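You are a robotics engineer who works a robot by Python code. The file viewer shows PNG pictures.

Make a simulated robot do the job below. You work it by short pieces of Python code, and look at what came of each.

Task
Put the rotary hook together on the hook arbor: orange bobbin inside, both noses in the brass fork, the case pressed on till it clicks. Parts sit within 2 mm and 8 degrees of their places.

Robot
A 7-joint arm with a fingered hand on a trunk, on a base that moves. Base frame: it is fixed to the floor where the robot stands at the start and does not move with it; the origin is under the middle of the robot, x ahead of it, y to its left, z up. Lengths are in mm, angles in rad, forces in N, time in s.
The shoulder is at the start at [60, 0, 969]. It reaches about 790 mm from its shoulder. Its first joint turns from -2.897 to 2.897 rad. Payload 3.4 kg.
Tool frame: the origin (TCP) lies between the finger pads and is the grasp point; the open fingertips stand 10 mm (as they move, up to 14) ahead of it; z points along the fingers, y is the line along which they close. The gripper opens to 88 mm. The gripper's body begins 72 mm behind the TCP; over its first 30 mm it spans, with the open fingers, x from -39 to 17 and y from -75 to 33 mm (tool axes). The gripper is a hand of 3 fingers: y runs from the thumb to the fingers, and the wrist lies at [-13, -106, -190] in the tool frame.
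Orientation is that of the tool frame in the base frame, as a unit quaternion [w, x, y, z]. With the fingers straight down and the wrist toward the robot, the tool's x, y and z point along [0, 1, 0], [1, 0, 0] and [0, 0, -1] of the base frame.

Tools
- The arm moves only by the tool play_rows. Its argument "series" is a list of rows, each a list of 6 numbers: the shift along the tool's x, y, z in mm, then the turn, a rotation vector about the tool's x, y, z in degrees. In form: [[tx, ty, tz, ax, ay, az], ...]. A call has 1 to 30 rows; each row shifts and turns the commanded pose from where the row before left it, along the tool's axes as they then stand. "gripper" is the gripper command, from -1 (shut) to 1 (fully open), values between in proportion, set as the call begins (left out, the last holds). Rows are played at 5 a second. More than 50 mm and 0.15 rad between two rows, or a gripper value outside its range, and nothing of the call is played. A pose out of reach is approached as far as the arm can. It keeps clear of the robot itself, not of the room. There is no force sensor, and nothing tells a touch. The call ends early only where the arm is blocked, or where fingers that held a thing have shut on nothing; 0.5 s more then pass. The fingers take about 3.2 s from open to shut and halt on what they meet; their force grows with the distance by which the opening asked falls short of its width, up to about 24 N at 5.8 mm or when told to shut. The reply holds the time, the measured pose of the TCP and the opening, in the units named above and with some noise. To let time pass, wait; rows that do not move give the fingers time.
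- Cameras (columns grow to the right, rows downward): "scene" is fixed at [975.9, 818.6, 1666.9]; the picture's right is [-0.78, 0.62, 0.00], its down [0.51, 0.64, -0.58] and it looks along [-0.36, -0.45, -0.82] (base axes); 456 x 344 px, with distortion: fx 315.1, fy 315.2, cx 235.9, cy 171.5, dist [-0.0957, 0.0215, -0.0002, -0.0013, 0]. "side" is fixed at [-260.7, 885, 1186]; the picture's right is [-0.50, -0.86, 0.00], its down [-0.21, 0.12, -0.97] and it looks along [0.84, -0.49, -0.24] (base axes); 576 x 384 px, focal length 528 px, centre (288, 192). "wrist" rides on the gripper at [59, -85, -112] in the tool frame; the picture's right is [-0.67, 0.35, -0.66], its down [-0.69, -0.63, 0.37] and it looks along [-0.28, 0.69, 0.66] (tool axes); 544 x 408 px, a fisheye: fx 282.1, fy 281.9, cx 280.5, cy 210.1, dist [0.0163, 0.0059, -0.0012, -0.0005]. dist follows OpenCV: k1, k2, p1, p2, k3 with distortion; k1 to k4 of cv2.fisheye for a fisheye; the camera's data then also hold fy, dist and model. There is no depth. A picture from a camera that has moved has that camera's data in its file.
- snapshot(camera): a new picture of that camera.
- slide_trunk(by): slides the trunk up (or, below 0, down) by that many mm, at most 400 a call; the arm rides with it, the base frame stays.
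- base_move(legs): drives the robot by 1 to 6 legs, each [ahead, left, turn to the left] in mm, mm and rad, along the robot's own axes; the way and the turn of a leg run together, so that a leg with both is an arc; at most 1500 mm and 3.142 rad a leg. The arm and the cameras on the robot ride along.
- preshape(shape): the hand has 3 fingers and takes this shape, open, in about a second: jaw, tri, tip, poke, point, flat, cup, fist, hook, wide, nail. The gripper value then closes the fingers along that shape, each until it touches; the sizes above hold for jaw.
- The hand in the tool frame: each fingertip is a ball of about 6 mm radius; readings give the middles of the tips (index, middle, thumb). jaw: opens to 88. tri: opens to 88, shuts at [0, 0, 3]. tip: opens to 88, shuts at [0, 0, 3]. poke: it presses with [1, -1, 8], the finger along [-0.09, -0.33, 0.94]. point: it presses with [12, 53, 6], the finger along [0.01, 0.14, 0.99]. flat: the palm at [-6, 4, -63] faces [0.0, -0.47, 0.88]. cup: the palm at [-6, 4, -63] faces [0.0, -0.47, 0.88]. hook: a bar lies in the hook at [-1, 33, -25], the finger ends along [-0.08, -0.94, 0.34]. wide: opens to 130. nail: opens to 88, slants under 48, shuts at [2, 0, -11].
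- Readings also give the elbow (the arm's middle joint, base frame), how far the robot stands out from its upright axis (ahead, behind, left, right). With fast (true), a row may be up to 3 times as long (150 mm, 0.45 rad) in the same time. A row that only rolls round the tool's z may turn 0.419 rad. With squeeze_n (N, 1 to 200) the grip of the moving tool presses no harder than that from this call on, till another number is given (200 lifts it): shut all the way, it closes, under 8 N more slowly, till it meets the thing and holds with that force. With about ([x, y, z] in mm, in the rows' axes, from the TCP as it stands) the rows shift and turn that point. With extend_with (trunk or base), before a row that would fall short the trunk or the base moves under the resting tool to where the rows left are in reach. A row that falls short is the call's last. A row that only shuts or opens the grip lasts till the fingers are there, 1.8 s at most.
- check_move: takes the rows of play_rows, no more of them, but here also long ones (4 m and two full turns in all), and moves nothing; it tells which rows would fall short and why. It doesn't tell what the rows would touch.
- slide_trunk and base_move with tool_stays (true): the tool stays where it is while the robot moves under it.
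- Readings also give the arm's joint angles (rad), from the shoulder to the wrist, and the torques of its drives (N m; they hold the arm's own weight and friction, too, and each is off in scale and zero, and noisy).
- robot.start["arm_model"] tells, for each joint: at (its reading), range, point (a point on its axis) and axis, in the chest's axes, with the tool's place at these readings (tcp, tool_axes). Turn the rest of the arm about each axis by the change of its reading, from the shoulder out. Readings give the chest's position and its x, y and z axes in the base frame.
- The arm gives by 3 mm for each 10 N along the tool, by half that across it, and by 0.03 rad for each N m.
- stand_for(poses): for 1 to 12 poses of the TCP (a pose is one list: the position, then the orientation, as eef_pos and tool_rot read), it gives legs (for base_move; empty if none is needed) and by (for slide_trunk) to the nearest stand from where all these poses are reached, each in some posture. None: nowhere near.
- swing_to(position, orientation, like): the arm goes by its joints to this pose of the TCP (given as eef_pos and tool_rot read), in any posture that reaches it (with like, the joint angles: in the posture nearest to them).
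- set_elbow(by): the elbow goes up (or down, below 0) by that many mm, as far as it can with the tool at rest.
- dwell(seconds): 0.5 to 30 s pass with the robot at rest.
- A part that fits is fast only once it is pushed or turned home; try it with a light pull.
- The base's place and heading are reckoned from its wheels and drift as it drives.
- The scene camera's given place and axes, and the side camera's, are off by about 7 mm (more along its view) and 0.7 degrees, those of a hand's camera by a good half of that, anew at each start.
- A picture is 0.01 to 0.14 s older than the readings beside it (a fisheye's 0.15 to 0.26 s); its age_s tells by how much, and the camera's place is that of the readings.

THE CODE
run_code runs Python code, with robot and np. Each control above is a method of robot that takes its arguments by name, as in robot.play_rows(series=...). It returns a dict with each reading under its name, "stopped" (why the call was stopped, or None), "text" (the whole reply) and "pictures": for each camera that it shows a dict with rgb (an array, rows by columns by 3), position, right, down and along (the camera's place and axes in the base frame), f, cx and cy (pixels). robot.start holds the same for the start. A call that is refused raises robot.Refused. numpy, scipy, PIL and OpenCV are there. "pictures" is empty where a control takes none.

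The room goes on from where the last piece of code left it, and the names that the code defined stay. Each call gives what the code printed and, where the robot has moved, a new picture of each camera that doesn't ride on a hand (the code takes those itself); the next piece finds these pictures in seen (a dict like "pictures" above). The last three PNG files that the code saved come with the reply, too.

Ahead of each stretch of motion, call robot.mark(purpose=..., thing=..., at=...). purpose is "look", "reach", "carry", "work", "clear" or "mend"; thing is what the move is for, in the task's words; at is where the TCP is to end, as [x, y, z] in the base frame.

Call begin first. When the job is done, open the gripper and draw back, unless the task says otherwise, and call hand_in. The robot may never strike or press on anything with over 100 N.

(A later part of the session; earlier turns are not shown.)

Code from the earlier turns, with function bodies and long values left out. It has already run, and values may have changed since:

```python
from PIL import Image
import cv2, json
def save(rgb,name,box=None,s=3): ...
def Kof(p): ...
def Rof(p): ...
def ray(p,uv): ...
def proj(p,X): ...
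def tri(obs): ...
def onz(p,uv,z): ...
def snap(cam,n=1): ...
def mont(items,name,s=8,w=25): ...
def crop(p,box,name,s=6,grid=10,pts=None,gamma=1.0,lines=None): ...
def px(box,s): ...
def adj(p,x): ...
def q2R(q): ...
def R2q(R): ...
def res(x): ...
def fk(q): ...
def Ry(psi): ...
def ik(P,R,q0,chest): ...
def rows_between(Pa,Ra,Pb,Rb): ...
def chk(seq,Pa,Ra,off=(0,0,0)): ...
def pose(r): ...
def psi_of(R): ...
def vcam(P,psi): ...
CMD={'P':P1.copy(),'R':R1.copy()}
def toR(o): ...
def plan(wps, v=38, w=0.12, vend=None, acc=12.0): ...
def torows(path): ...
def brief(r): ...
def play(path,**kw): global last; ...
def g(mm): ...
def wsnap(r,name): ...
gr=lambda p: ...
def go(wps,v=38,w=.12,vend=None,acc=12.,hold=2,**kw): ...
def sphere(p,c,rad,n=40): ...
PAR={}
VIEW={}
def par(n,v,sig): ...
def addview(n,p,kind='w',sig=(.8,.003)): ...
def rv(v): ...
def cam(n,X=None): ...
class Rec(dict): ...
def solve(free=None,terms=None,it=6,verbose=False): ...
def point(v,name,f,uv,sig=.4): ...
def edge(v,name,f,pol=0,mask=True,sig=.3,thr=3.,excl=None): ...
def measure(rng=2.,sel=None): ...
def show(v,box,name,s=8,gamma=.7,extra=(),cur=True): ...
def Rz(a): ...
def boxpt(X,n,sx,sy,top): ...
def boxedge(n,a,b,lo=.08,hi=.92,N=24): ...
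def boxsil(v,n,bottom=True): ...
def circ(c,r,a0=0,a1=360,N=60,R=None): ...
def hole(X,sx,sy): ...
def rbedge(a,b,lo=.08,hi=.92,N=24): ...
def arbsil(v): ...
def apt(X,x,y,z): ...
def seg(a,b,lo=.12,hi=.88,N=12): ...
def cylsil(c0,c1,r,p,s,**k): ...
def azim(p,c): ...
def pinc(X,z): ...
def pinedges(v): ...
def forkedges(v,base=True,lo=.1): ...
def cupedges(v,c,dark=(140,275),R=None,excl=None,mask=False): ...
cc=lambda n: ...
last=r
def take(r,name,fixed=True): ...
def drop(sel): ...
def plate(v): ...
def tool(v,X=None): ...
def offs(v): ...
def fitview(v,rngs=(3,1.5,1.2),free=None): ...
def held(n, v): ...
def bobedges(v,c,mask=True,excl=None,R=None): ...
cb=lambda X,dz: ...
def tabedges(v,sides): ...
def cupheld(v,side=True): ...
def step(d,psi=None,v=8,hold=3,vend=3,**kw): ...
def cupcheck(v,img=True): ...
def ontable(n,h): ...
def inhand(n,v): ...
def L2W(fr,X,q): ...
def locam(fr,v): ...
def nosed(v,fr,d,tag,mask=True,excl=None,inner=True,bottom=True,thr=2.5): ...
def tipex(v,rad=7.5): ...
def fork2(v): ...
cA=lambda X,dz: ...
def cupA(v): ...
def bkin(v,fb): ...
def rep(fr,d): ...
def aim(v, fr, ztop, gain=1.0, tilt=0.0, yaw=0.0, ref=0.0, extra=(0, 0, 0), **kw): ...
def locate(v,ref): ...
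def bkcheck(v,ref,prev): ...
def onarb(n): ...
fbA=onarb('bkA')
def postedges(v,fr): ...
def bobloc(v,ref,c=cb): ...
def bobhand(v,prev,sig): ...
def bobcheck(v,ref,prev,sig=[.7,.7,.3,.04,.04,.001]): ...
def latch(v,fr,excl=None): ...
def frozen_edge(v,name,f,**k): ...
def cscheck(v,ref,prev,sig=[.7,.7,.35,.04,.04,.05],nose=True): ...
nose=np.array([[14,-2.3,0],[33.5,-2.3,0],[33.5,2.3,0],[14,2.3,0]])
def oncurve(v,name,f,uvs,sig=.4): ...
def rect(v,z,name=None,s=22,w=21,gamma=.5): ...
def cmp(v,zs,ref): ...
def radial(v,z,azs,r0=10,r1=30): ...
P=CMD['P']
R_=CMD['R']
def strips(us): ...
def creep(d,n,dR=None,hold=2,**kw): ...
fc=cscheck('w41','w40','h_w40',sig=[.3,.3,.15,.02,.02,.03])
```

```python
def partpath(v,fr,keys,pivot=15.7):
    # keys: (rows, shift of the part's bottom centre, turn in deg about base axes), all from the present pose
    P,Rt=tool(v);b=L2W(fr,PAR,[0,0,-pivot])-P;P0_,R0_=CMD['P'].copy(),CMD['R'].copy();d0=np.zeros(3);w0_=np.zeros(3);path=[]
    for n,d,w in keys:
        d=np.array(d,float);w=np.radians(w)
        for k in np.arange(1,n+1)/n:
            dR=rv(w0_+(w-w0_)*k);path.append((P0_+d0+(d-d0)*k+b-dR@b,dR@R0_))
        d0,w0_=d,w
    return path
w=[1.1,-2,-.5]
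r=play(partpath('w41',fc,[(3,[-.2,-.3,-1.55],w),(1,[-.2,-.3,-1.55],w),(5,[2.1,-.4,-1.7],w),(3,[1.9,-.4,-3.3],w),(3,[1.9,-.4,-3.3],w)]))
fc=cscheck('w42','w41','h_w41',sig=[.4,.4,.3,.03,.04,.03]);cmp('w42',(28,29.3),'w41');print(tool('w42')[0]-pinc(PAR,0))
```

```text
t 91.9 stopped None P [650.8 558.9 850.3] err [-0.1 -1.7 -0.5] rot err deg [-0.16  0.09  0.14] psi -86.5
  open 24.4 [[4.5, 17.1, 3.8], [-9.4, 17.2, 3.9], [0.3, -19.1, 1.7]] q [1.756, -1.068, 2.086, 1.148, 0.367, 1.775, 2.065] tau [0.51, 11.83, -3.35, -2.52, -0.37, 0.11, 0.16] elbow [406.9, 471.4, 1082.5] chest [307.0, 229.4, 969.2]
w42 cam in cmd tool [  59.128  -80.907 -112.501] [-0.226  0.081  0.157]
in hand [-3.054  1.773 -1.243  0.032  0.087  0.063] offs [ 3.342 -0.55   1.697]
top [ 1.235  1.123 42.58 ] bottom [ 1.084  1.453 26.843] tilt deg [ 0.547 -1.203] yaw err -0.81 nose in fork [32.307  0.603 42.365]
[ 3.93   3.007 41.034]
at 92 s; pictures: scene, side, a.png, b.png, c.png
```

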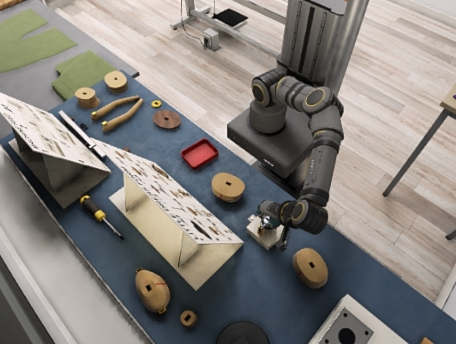

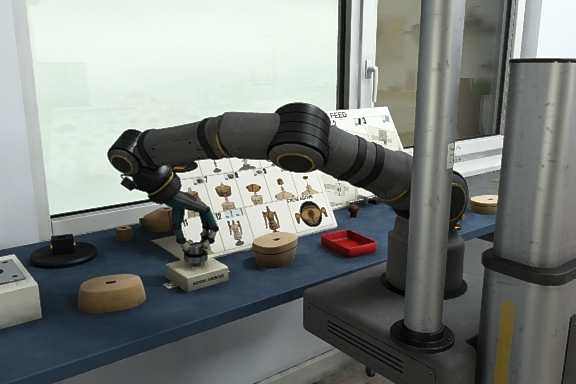

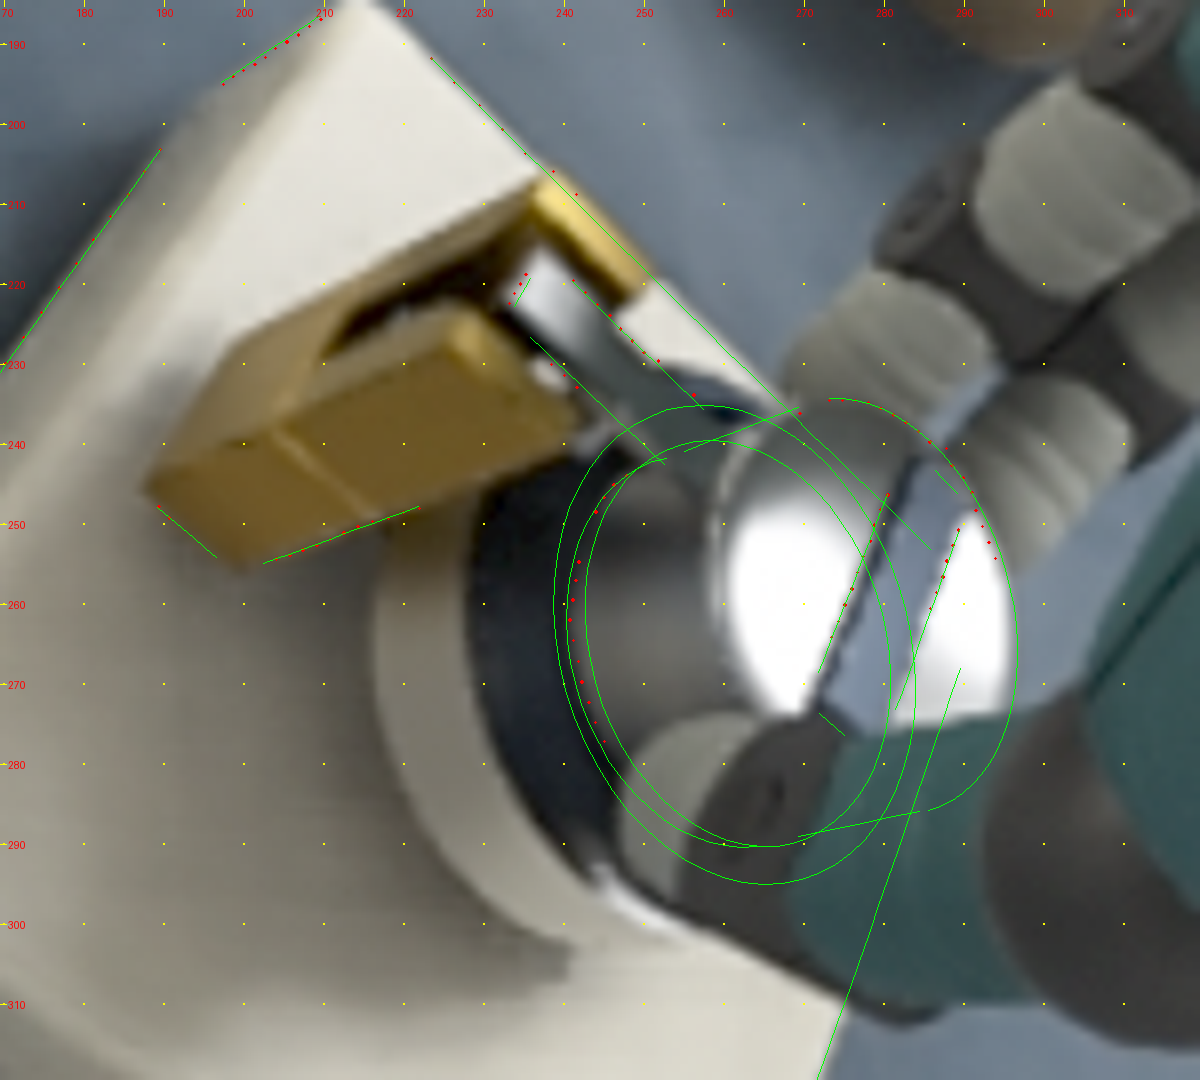

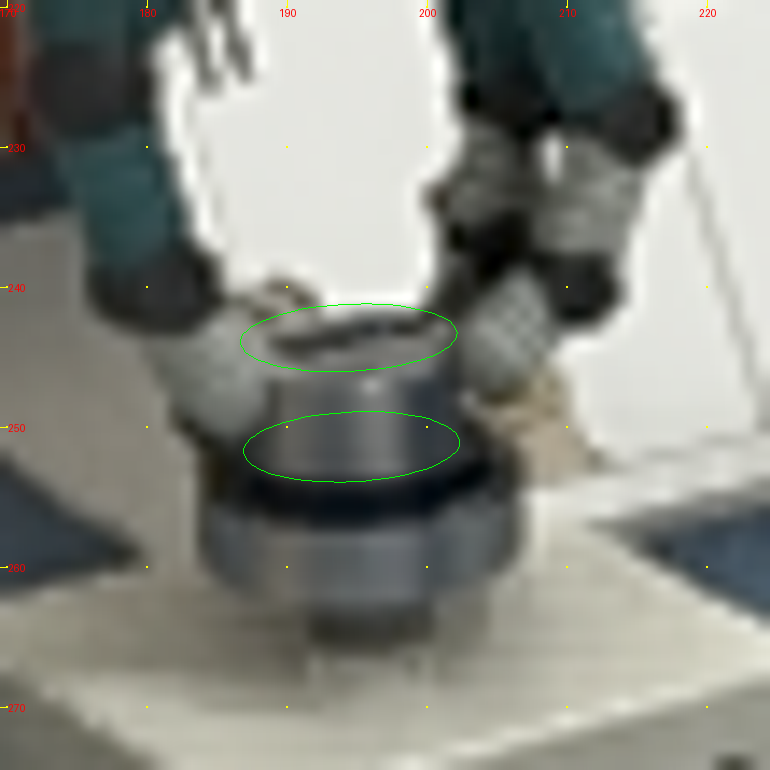

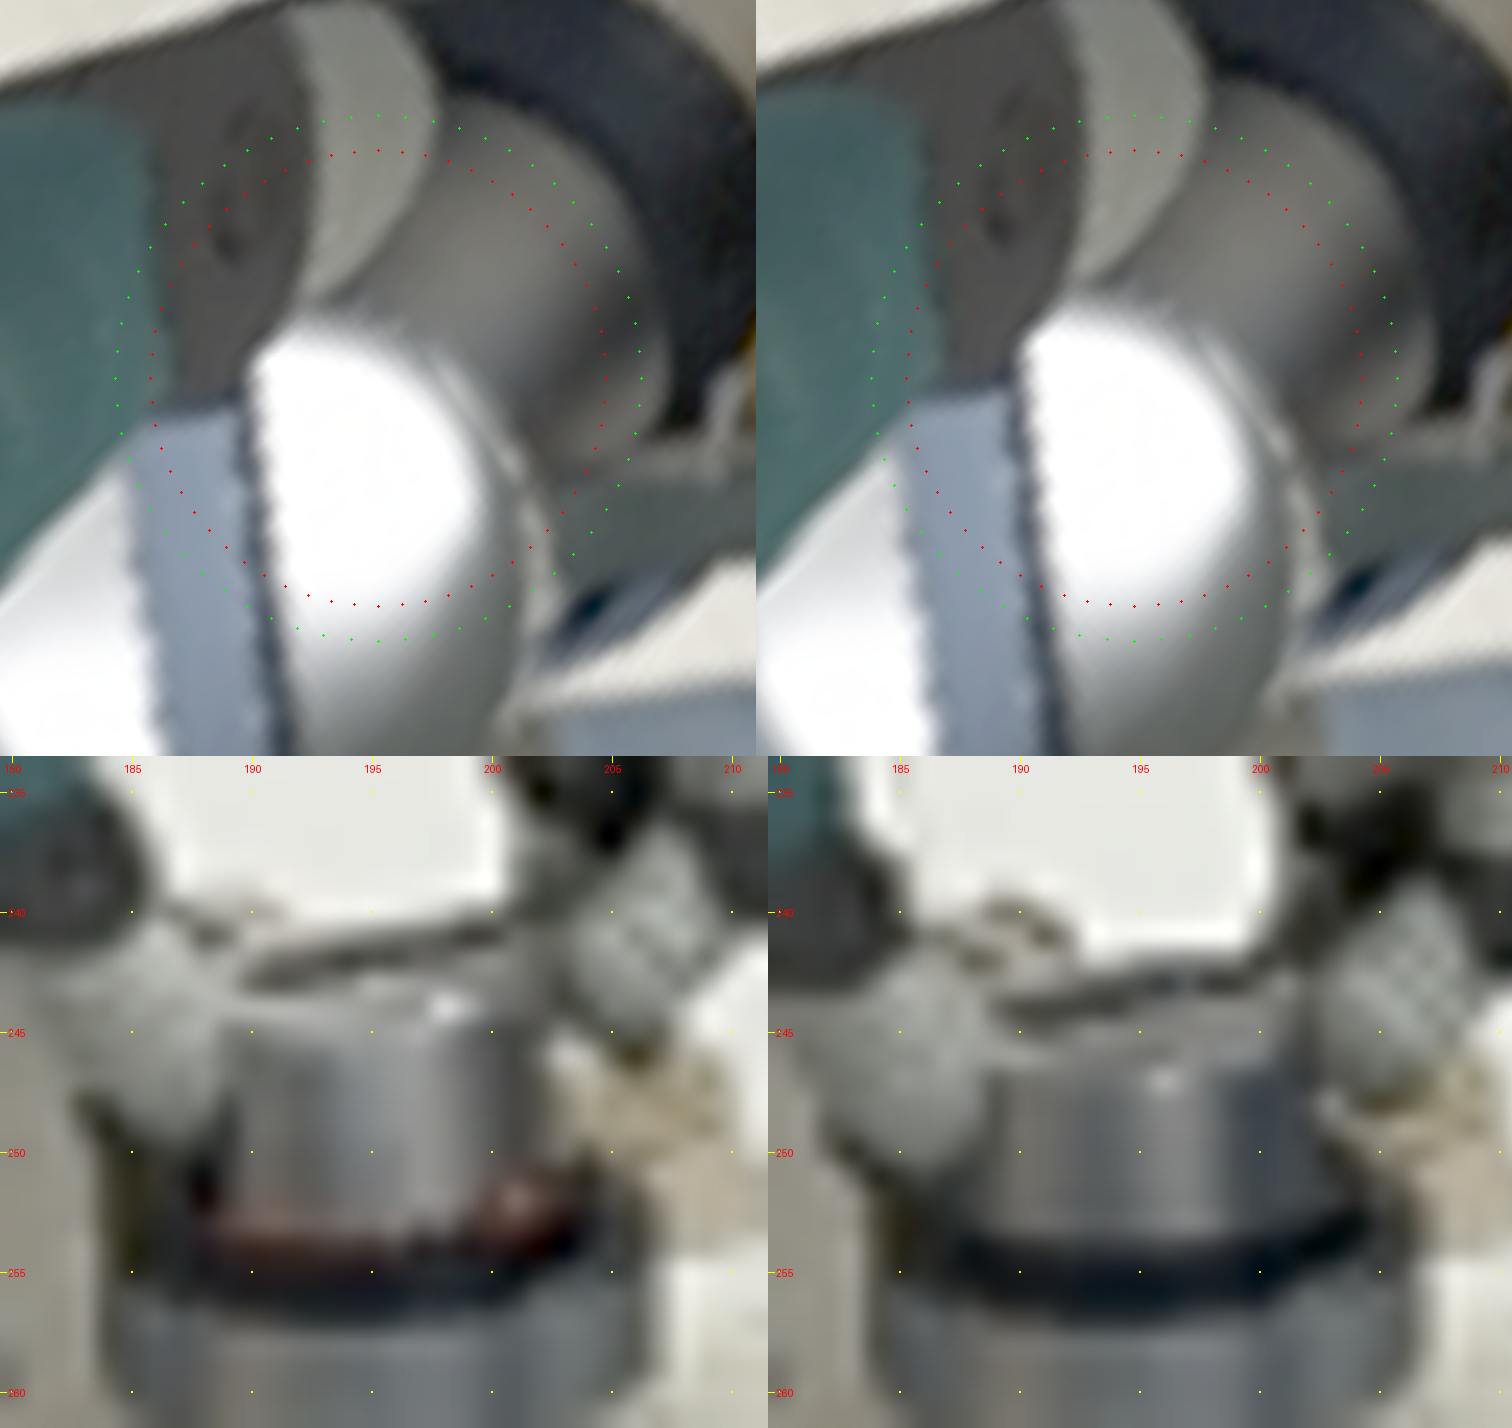

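```python
w=[-.7,0,.3]
r=play(partpath('w42',fc,[(2,[-.7,-.9,-1.2],w),(3,[-.8,-1.0,-4.3],w),(3,[-.8,-1.0,-4.3],w)]))
fc=cscheck('w43','w42','h_w42',sig=[.4,.4,.3,.03,.04,.03],nose=False);print(tool('w43')[0]-pinc(PAR,0));crop(cam('w43'),(180,185,320,310),'c.png',8,gamma=.6,grid=0)
```

```text
t 93.6 stopped None P [650.8 556.1 846.6] err [ 0.7 -3.7  0.1] rot err deg [-0.27  0.06 -0.24] psi -86.6
  open 24.3 [[4.5, 17.1, 3.8], [-9.4, 17.2, 3.9], [0.3, -19.1, 1.7]] q [1.754, -1.08, 2.086, 1.147, 0.365, 1.775, 2.066] tau [1.29, 11.12, -3.47, -2.58, -0.41, 0.18, 0.13] elbow [404.8, 472.8, 1076.7] chest [306.9, 229.4, 969.2]
w43 cam in cmd tool [  60.673  -81.652 -114.524] [-0.299 -0.055 -0.098]
in hand [-3.408  1.738 -1.142  0.039  0.156  0.053] offs [ 3.696 -1.102  2.387]
top [ 0.414 -0.208 38.904] bottom [ 1.365  0.077 23.195] tilt deg [-3.463 -1.04 ] yaw err -1.35 nose in fork [31.249 -0.894 40.829]
[ 3.476  1.643 37.404]
at 94 s; pictures: scene, side, a.png, b.png, c.png
```

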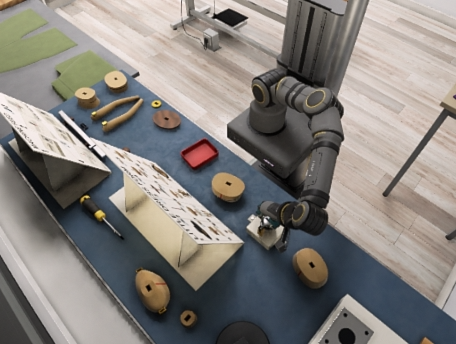

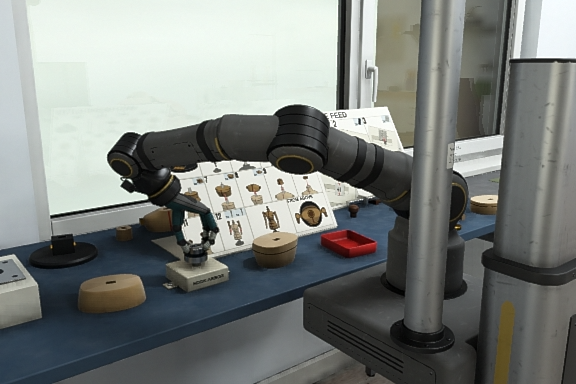

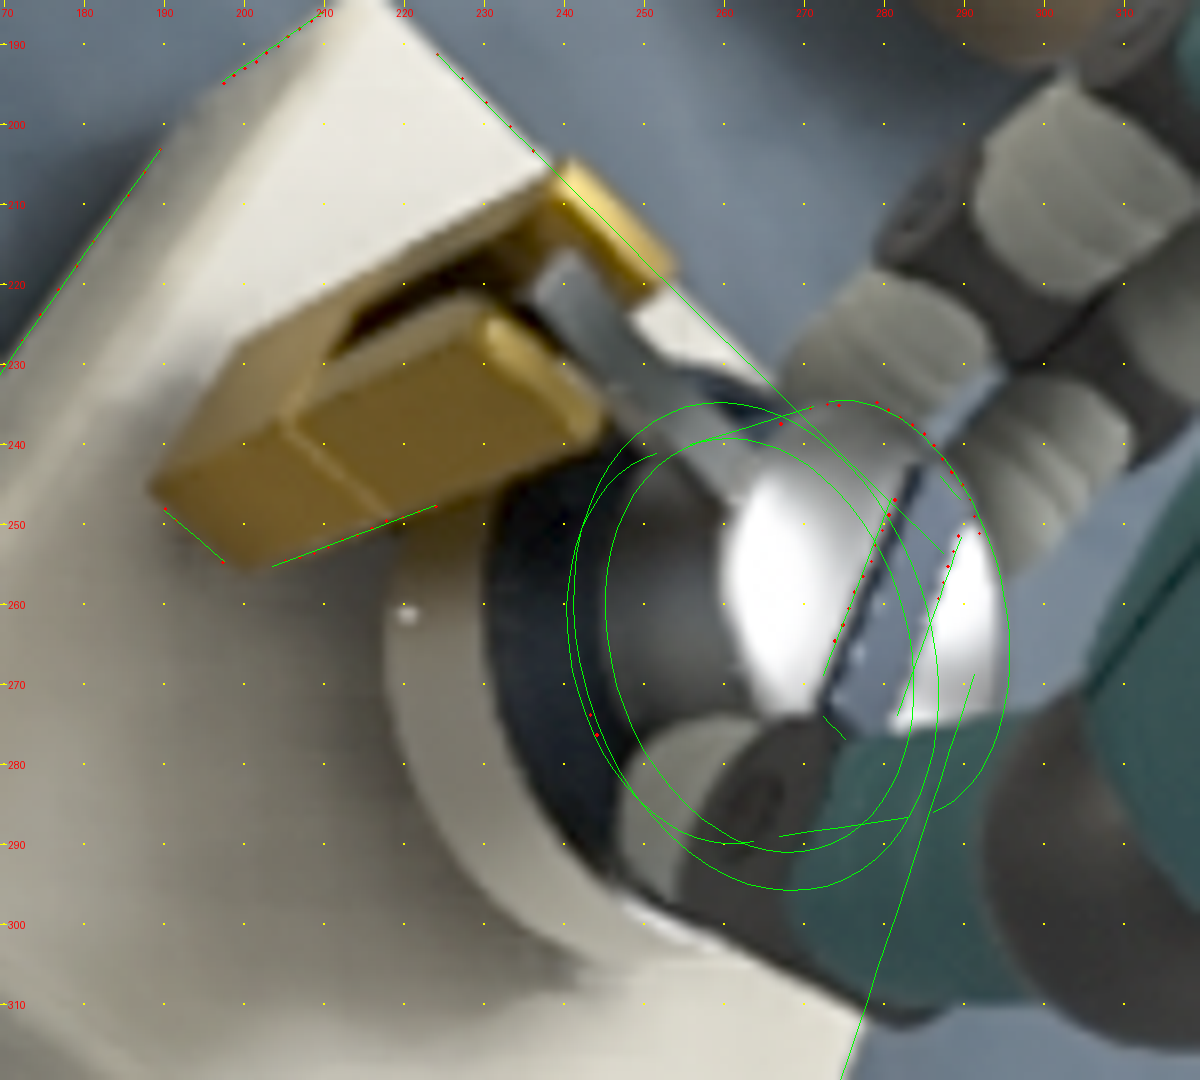

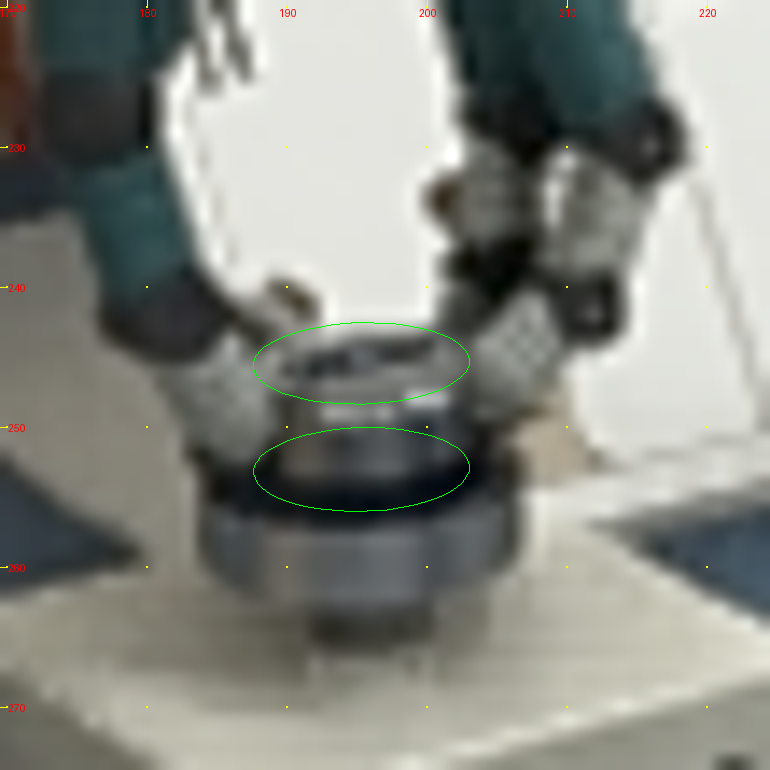

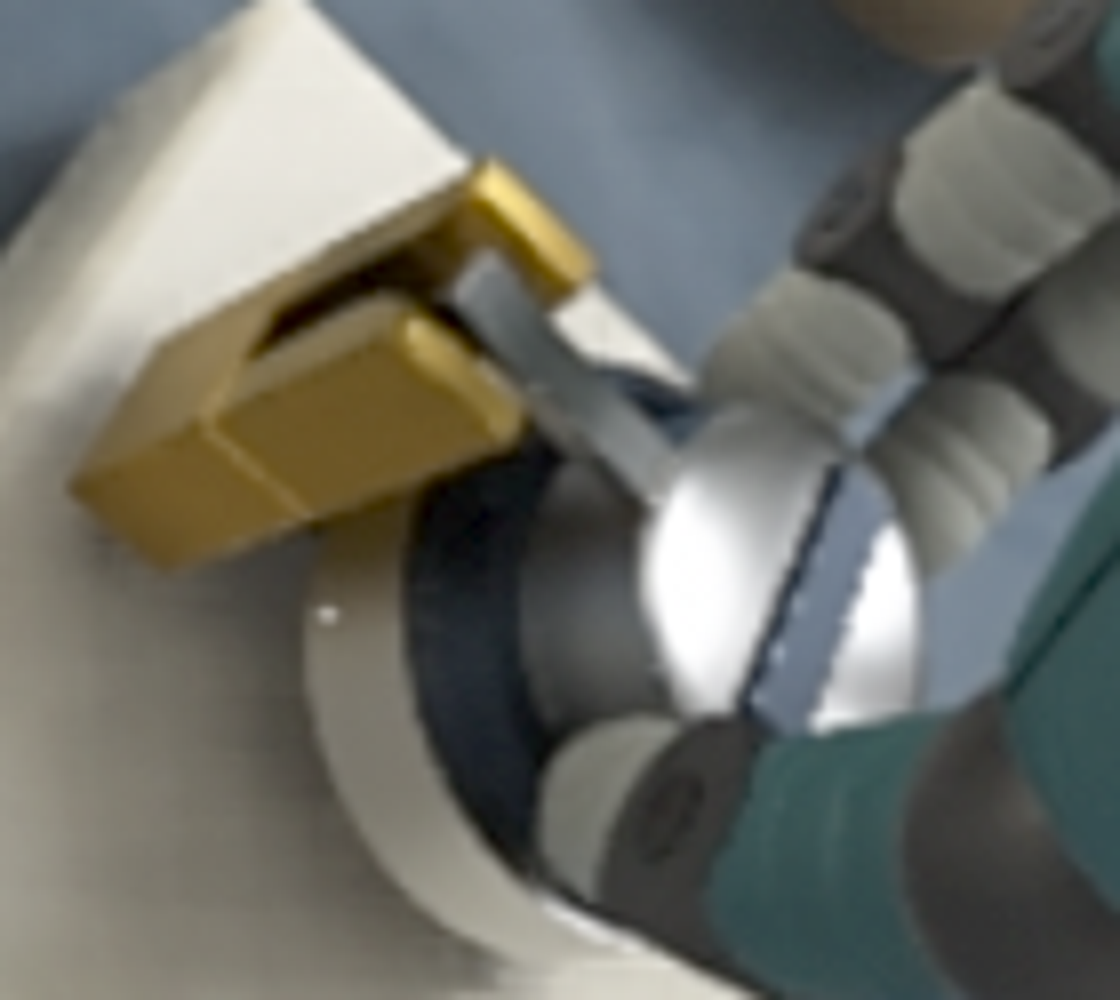

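```python
robot.mark(purpose='clear',thing='bobbin case',at=[float(x) for x in CMD['P']])
r=play([(CMD['P'],CMD['R'])]*2,gripper=g(38))
def csseat(v,ref,z0,doTake=True,rng=3):
    if doTake: take(last,v);locate(v,ref)
    n='cs_'+v;par(n,[.2,.1,z0,0,0,0],[.35,.35,2,.02,.02,.02]);fr=onarb(n);ex=tipex(v,6.3)
    nosed(v,fr,'csd','cs',inner=False,bottom=False,excl=ex,mask=False);latch(v,fr,excl=ex);drop(lambda k:k[0]==v and k[1][:3] in('csn','css'))
    sd=fitview(v,(rng,1.5,1),free=[n]);print(PAR[n],sd[n],'tcp',tool(v)[0]-pinc(PAR,0),'offs',offs(v))
    show(v,(180,185,320,315),'a.png',8,.6,extra=[L2W(fbA,PAR,circ([0,0,0],17.95)),L2W(fr,PAR,nose)]);show('sd'+v,(170,220,225,275),'b.png',14,.7,extra=[L2W(fr,PAR,circ([0,0,0],14.6))])
    return fr
fs=csseat('w44','w43',35.5)
```

```text
t 95.2 stopped None P [650.8 556.  846.6] err [ 0.7 -3.8  0.1] rot err deg [-0.27  0.06 -0.24] psi -86.6
  open 37.4 [[5.1, 24.5, 3.4], [-9.4, 25.1, 3.2], [-1.0, -25.8, 4.1]] q [1.754, -1.08, 2.086, 1.147, 0.365, 1.777, 2.066] tau [0.63, 11.27, -3.36, -2.81, -0.35, 0.18, 0.16] elbow [404.8, 472.8, 1076.7] chest [307.0, 229.4, 969.2]
w44 cam in cmd tool [  60.866  -81.539 -114.539] [-0.29  -0.036 -0.113]
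[ 0.491 -0.125 35.382  0.019 -0.047  0.016] [0.187 0.275 0.291 0.008 0.01  0.01 ] tcp [ 3.566  1.598 37.448] offs [ 3.786 -1.147  2.431]
at 95 s; pictures: scene, side, a.png, b.png
```

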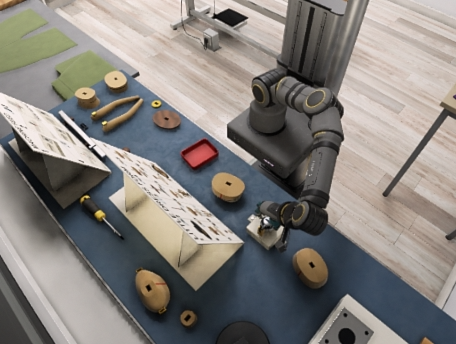

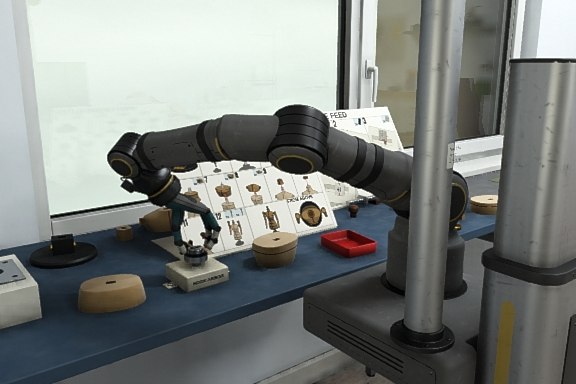

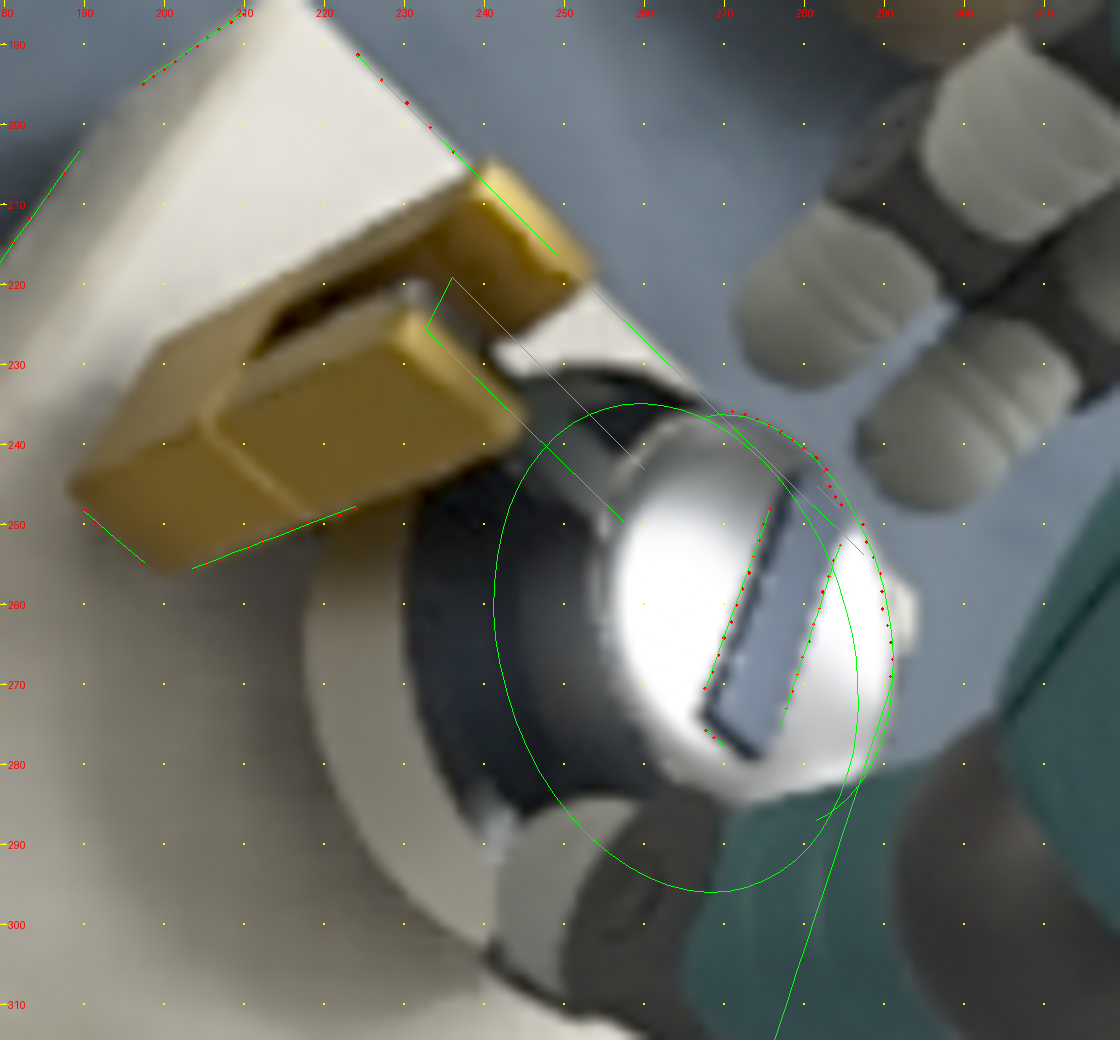

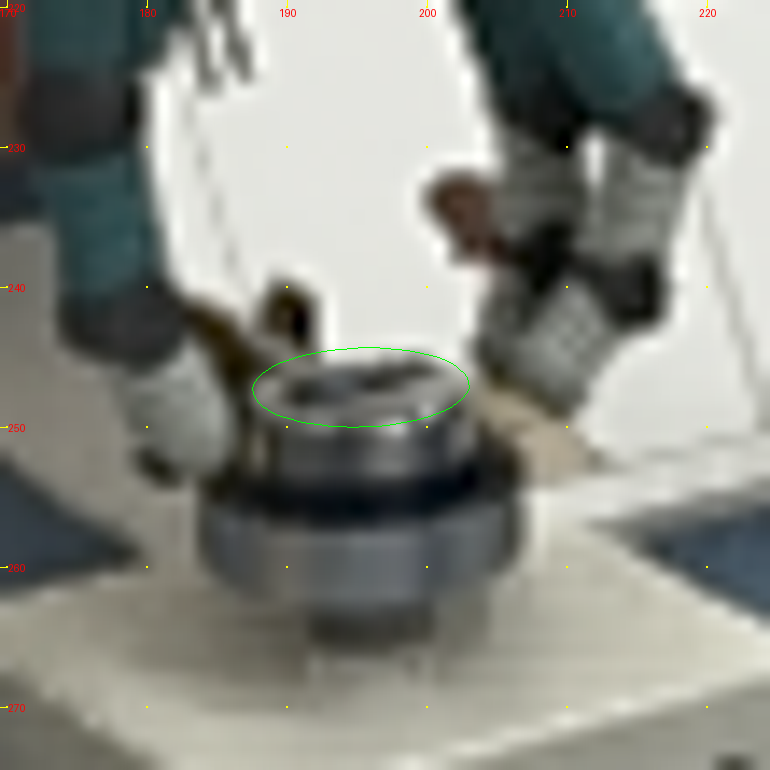

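```python
def jac(q):
    p0,R0_,_=fk(q);J=[]
    for i in range(7):
        d=np.zeros(7);d[i]=1e-5;J.append((fk(q+d)[0]-p0)/1e-5/1000)
    return Rz(.142)@np.array(J).T
def force(r,ref):
    J=jac(np.array(r['joint angles']));dt=np.array(r['joint torques'])-np.array(ref['joint torques']);w=1/np.array([.3,.35,.25,.25,.06,.06,.04])
    return -np.linalg.lstsq(J.T*w[:,None],dt*w,rcond=None)[0]
print(force(VIEW['w12']['r'],VIEW['w11']['r']),force(VIEW['w36']['r'],VIEW['w35']['r']))
o=np.array([2.9,-.7,2.]);tgt=pinc(PAR,50)+[.3,0,0]-Ry(-82)@[-2.5,0,0]-o
robot.mark(purpose='reach',thing='bobbin case',at=[float(x) for x in tgt])
r=go([(CMD['P']+[0,0,7],CMD['R']),(tgt,-82)],v=10,acc=6,vend=6,hold=0)
r=play([(CMD['P'],CMD['R'])],gripper=-1,squeeze_n=20)
fs=csseat('w45','w44',35.4,rng=1.5);print(last['text'])
```

```text
[2.197 0.725 5.231] [-0.867 -0.212  6.154]
t 96.3 stopped None P [651.6 554.9 860.5] err [ 1.4 -3.2  1.1] rot err deg [-0.13  0.22  0.02] psi -82.0
  open 37.4 [[5.1, 24.5, 3.4], [-9.4, 25.1, 3.2], [-1.0, -25.8, 4.1]] q [1.641, -1.016, 2.028, 1.278, 0.314, 1.655, 2.039] tau [0.59, 10.79, -3.49, -2.74, -0.48, 0.0, 0.13] elbow [379.3, 468.0, 1092.9] chest [306.9, 229.3, 969.2]
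t 98.4 stopped None P [651.4 555.1 860.5] err [ 1.2 -3.   1.1] rot err deg [-0.24  0.21  0.02] psi -82.0
  open 0.0 [[4.8, 2.8, 3.9], [-9.3, 1.0, 3.0], [-1.7, -2.3, 2.1]] q [1.639, -1.016, 2.028, 1.278, 0.314, 1.656, 2.039] tau [1.07, 10.62, -3.71, -2.87, -0.4, 0.16, 0.16] elbow [379.3, 468.0, 1092.9] chest [306.9, 229.3, 969.2]
w45 cam in cmd tool [  59.919  -81.385 -113.866] [-0.15   0.199  0.025]
[ 0.675 -0.127 35.282 -0.002  0.014  0.002] [0.186 0.283 0.432 0.017 0.014 0.012] tcp [ 3.598 -0.269 50.497] offs [ 3.723 -1.317  2.497]
t: 98.4
eef_pos: [651.4, 555.1, 860.5]
tool_rot: [0.002, 0.998, 0.07, -0.002]
opening: 0.0
shape: jaw
fingertips: [[4.8, 2.8, 3.9], [-9.3, 1.0, 3.0], [-1.7, -2.3, 2.1]]
joint angles: [1.639, -1.016, 2.028, 1.278, 0.314, 1.656, 2.039]
joint torques: [1.07, 10.62, -3.71, -2.87, -0.4, 0.16, 0.16]
elbow: [379.3, 468.0, 1092.9]
joints allow a turn about the tool's z of: [0.873, -2.094]
trunk travel left (down, up): [-442.0, 148.0]
robot x, y, heading: [305.7, 229.4, 0.139]
stands out: [465.0, 260.0, 440.0, 254.0]
chest position: [306.9, 229.3, 969.2]
chest axes: [[0.99, 0.1411, 0.0004], [-0.1411, 0.99, -0.0014], [-0.0006, 0.0013, 1.0]]
at 98 s; pictures: scene, side, a.png, b.png
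```

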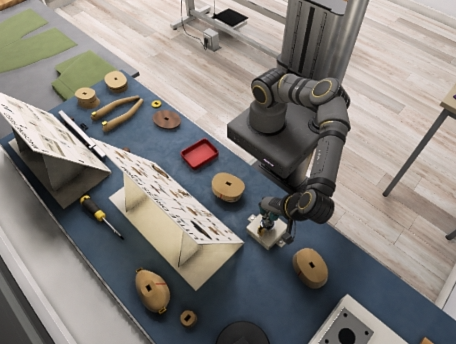

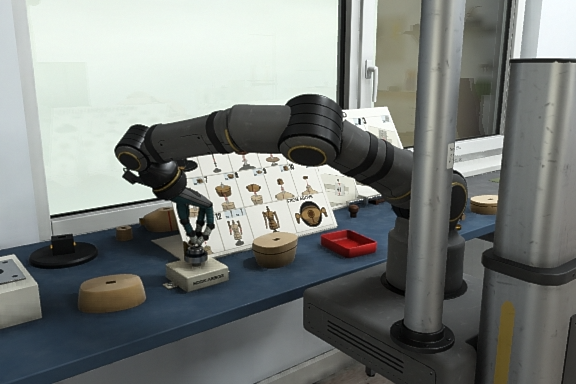

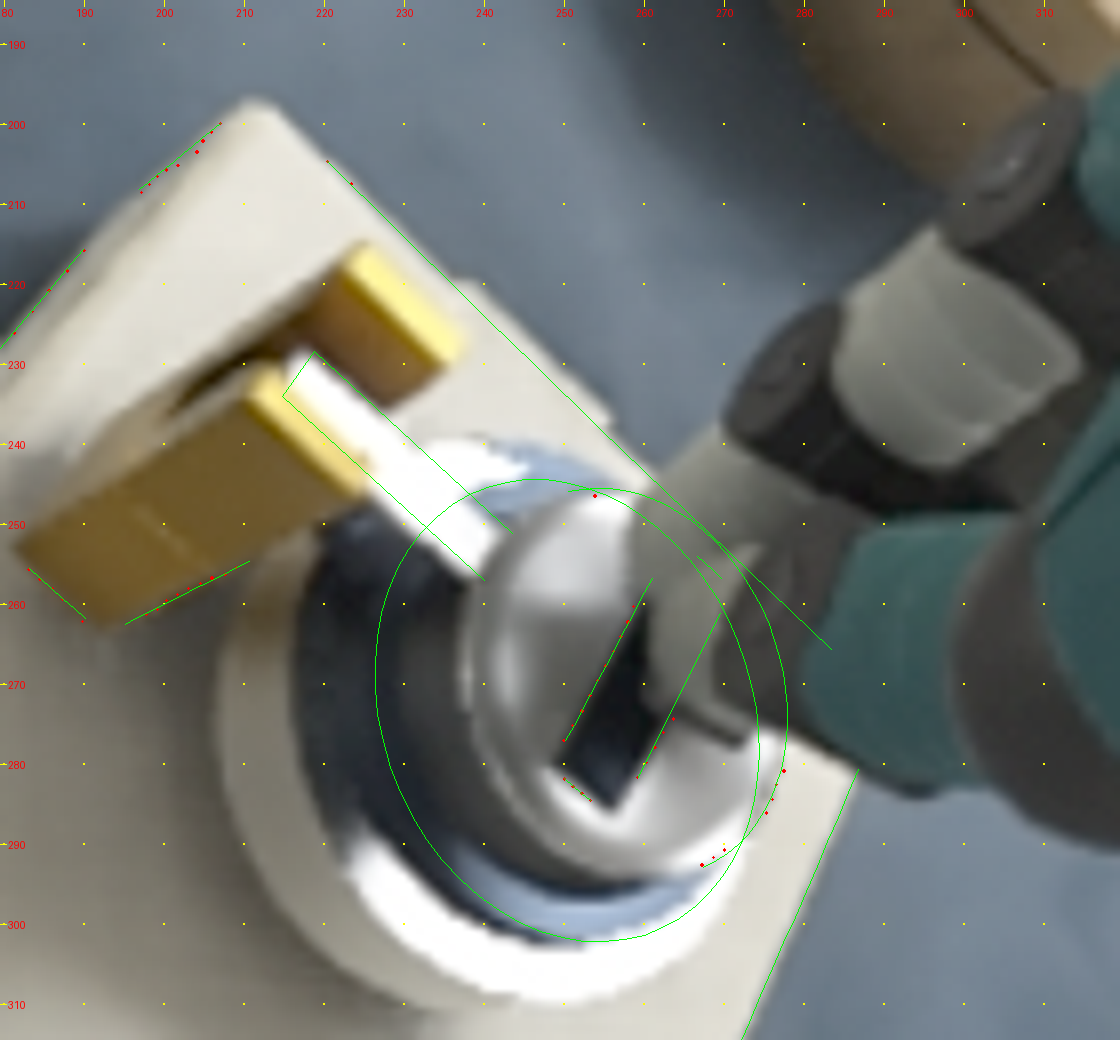

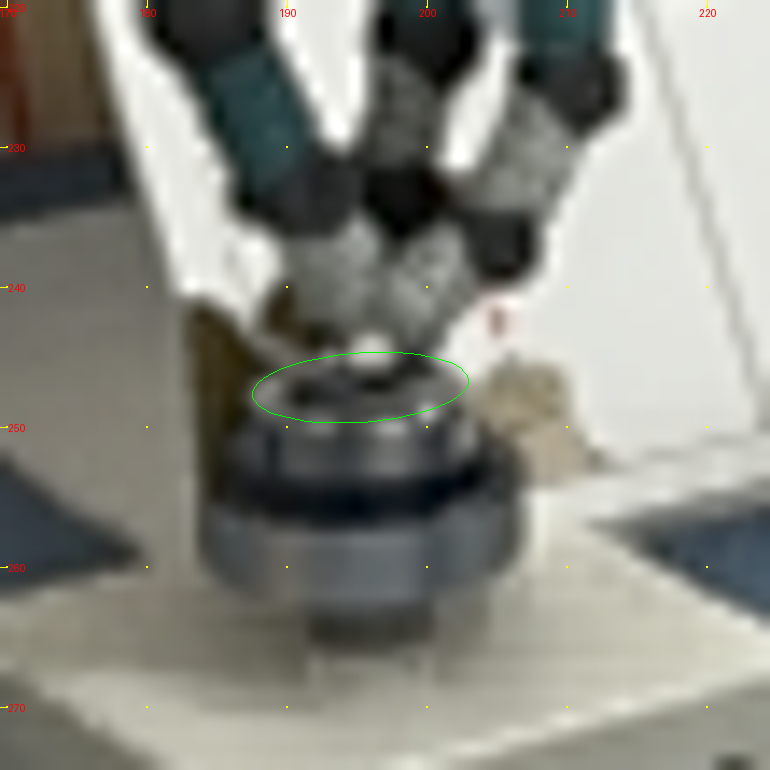

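```python
free=last;Pfree=CMD['P'].copy()
robot.mark(purpose='work',thing='bobbin case',at=[float(x) for x in CMD['P']+[0,0,-10]])
step([-.4,.5,-10],v=3,vend=1,hold=3);print('F',force(last,free))
fs=csseat('w46','w45',34.5,rng=2.5)
Image.fromarray(np.hstack([np.array(crop(cam('sd'+u),(180,234,212,268),None,22,gamma=.6,grid=5)) for u in('w45','w46')])).save('c.png')
```

```text
t 100.7 stopped None P [650.4 557.2 855.1] err [ 0.6 -1.4  5.7] rot err deg [ 0.12 -0.11  0.14] psi -81.9
  open 0.0 [[3.3, -0.6, 2.0], [-10.9, 0.9, 1.5], [-1.6, 0.2, 0.2]] q [1.637, -1.026, 2.03, 1.278, 0.325, 1.644, 2.047] tau [1.24, 6.07, -0.38, 1.17, 0.36, 1.13, -0.09] elbow [379.6, 468.7, 1093.8] chest [306.9, 229.4, 969.2]
F [ 4.131  6.113 12.18 ]
w46 cam in cmd tool [  59.522  -82.148 -119.266] [ 0.143 -0.055  0.123]
[ 0.066  0.146 35.022  0.007 -0.013  0.013] [0.165 0.31  0.356 0.019 0.016 0.017] tcp [ 3.336  2.422 45.173] offs [3.861 0.874 7.173]
at 101 s; pictures: scene, side, a.png, b.png, c.png
```

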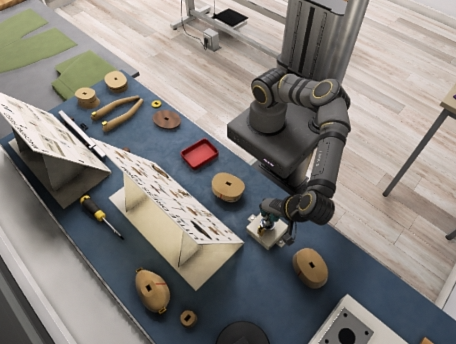

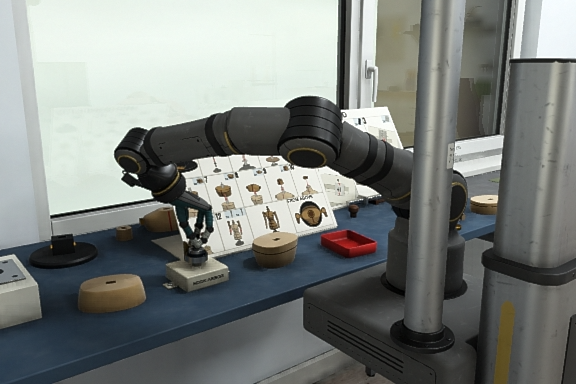

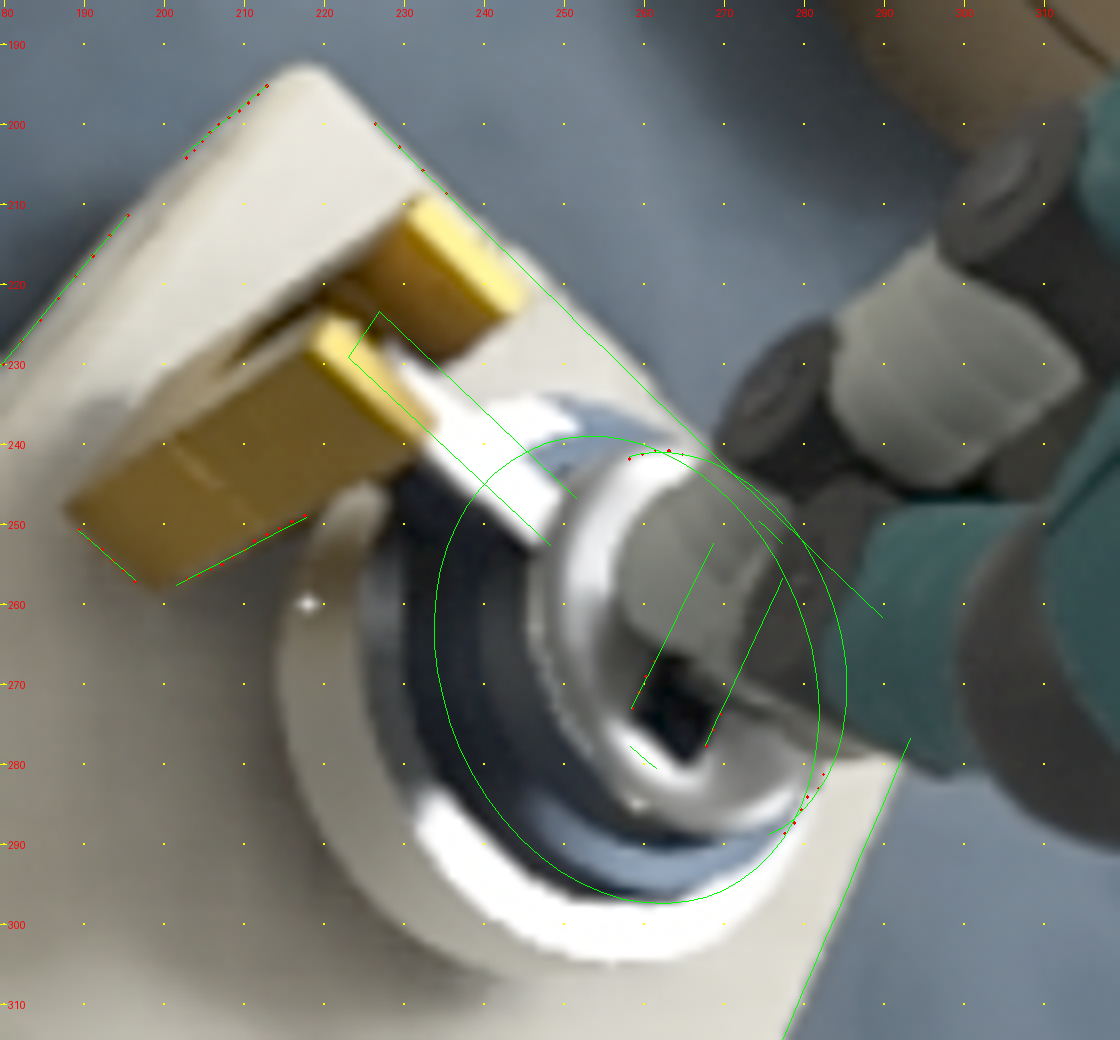

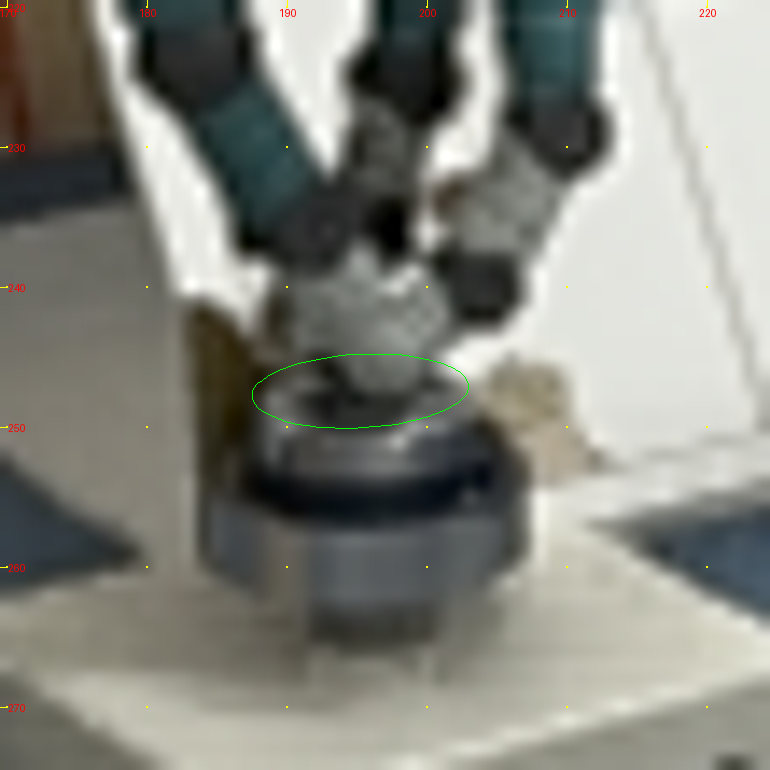

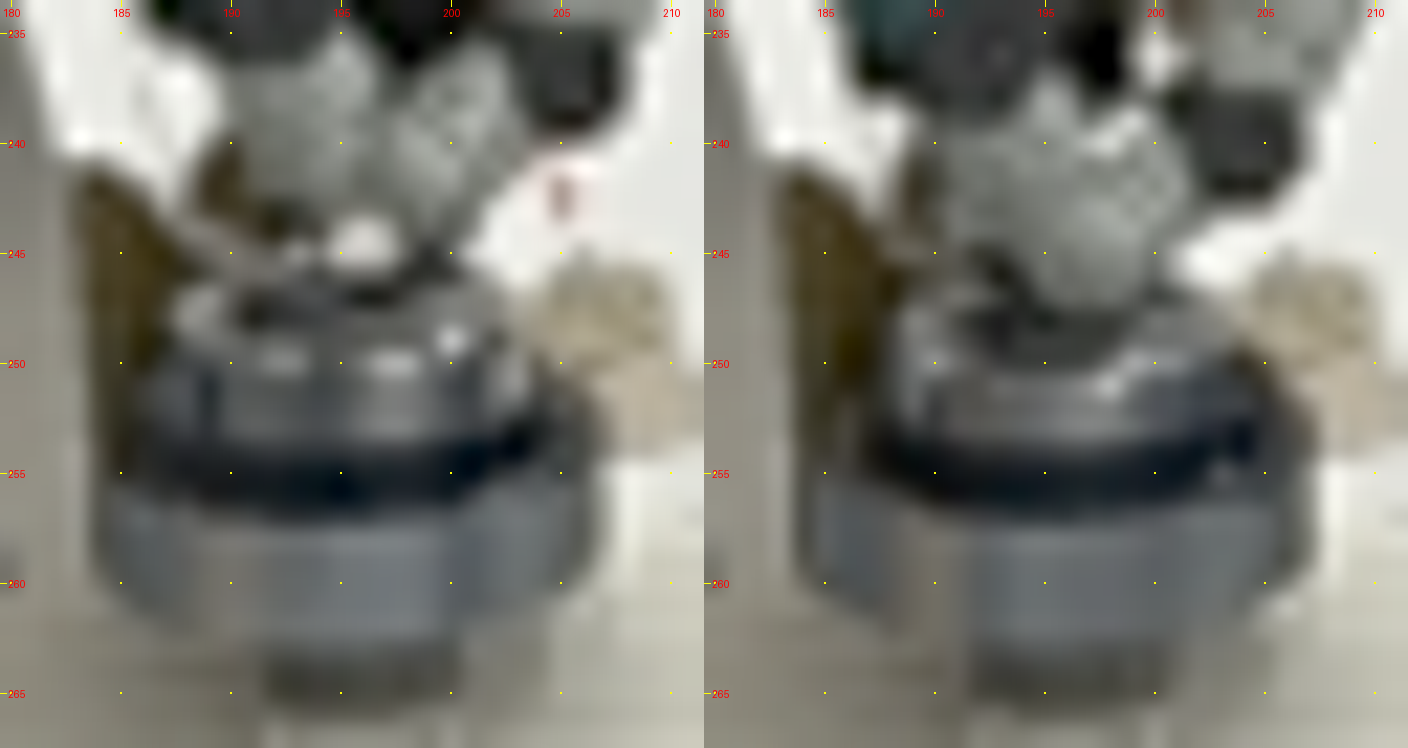

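```python
step([.5,.9,-3.2],v=1.2,vend=1,hold=2);print('F',force(last,free))
fs=csseat('w47','w46',34,rng=2.5)
Image.fromarray(np.hstack([np.array(crop(cam('sd'+u),(180,234,212,268),None,17,gamma=.6,grid=5)) for u in('w45','w46','w47')])).save('c.png')
```

```text
t 102.1 stopped None P [649.9 558.9 854.5] err [-0.4 -0.6  8.3] rot err deg [ 0.12 -0.11  0.14] psi -81.9
  open 0.0 [[5.6, -0.7, 1.0], [-8.5, 0.9, 2.8], [-0.5, 1.4, 1.0]] q [1.641, -1.031, 2.033, 1.271, 0.328, 1.648, 2.047] tau [2.39, 4.55, -0.1, 1.05, 0.57, -0.21, 0.03] elbow [379.9, 471.1, 1093.4] chest [305.7, 229.3, 970.0]
F [-0.912  4.065 17.384]
w47 cam in cmd tool [  59.292  -83.392 -123.466] [ 0.113 -0.103  0.125]
[ 0.039  0.166 34.571  0.006 -0.009  0.012] [0.168 0.311 0.353 0.019 0.016 0.017] tcp [ 1.874  3.351 44.697] offs [1.899 0.904 9.897]
at 102 s; pictures: scene, side, a.png, b.png, c.png
```

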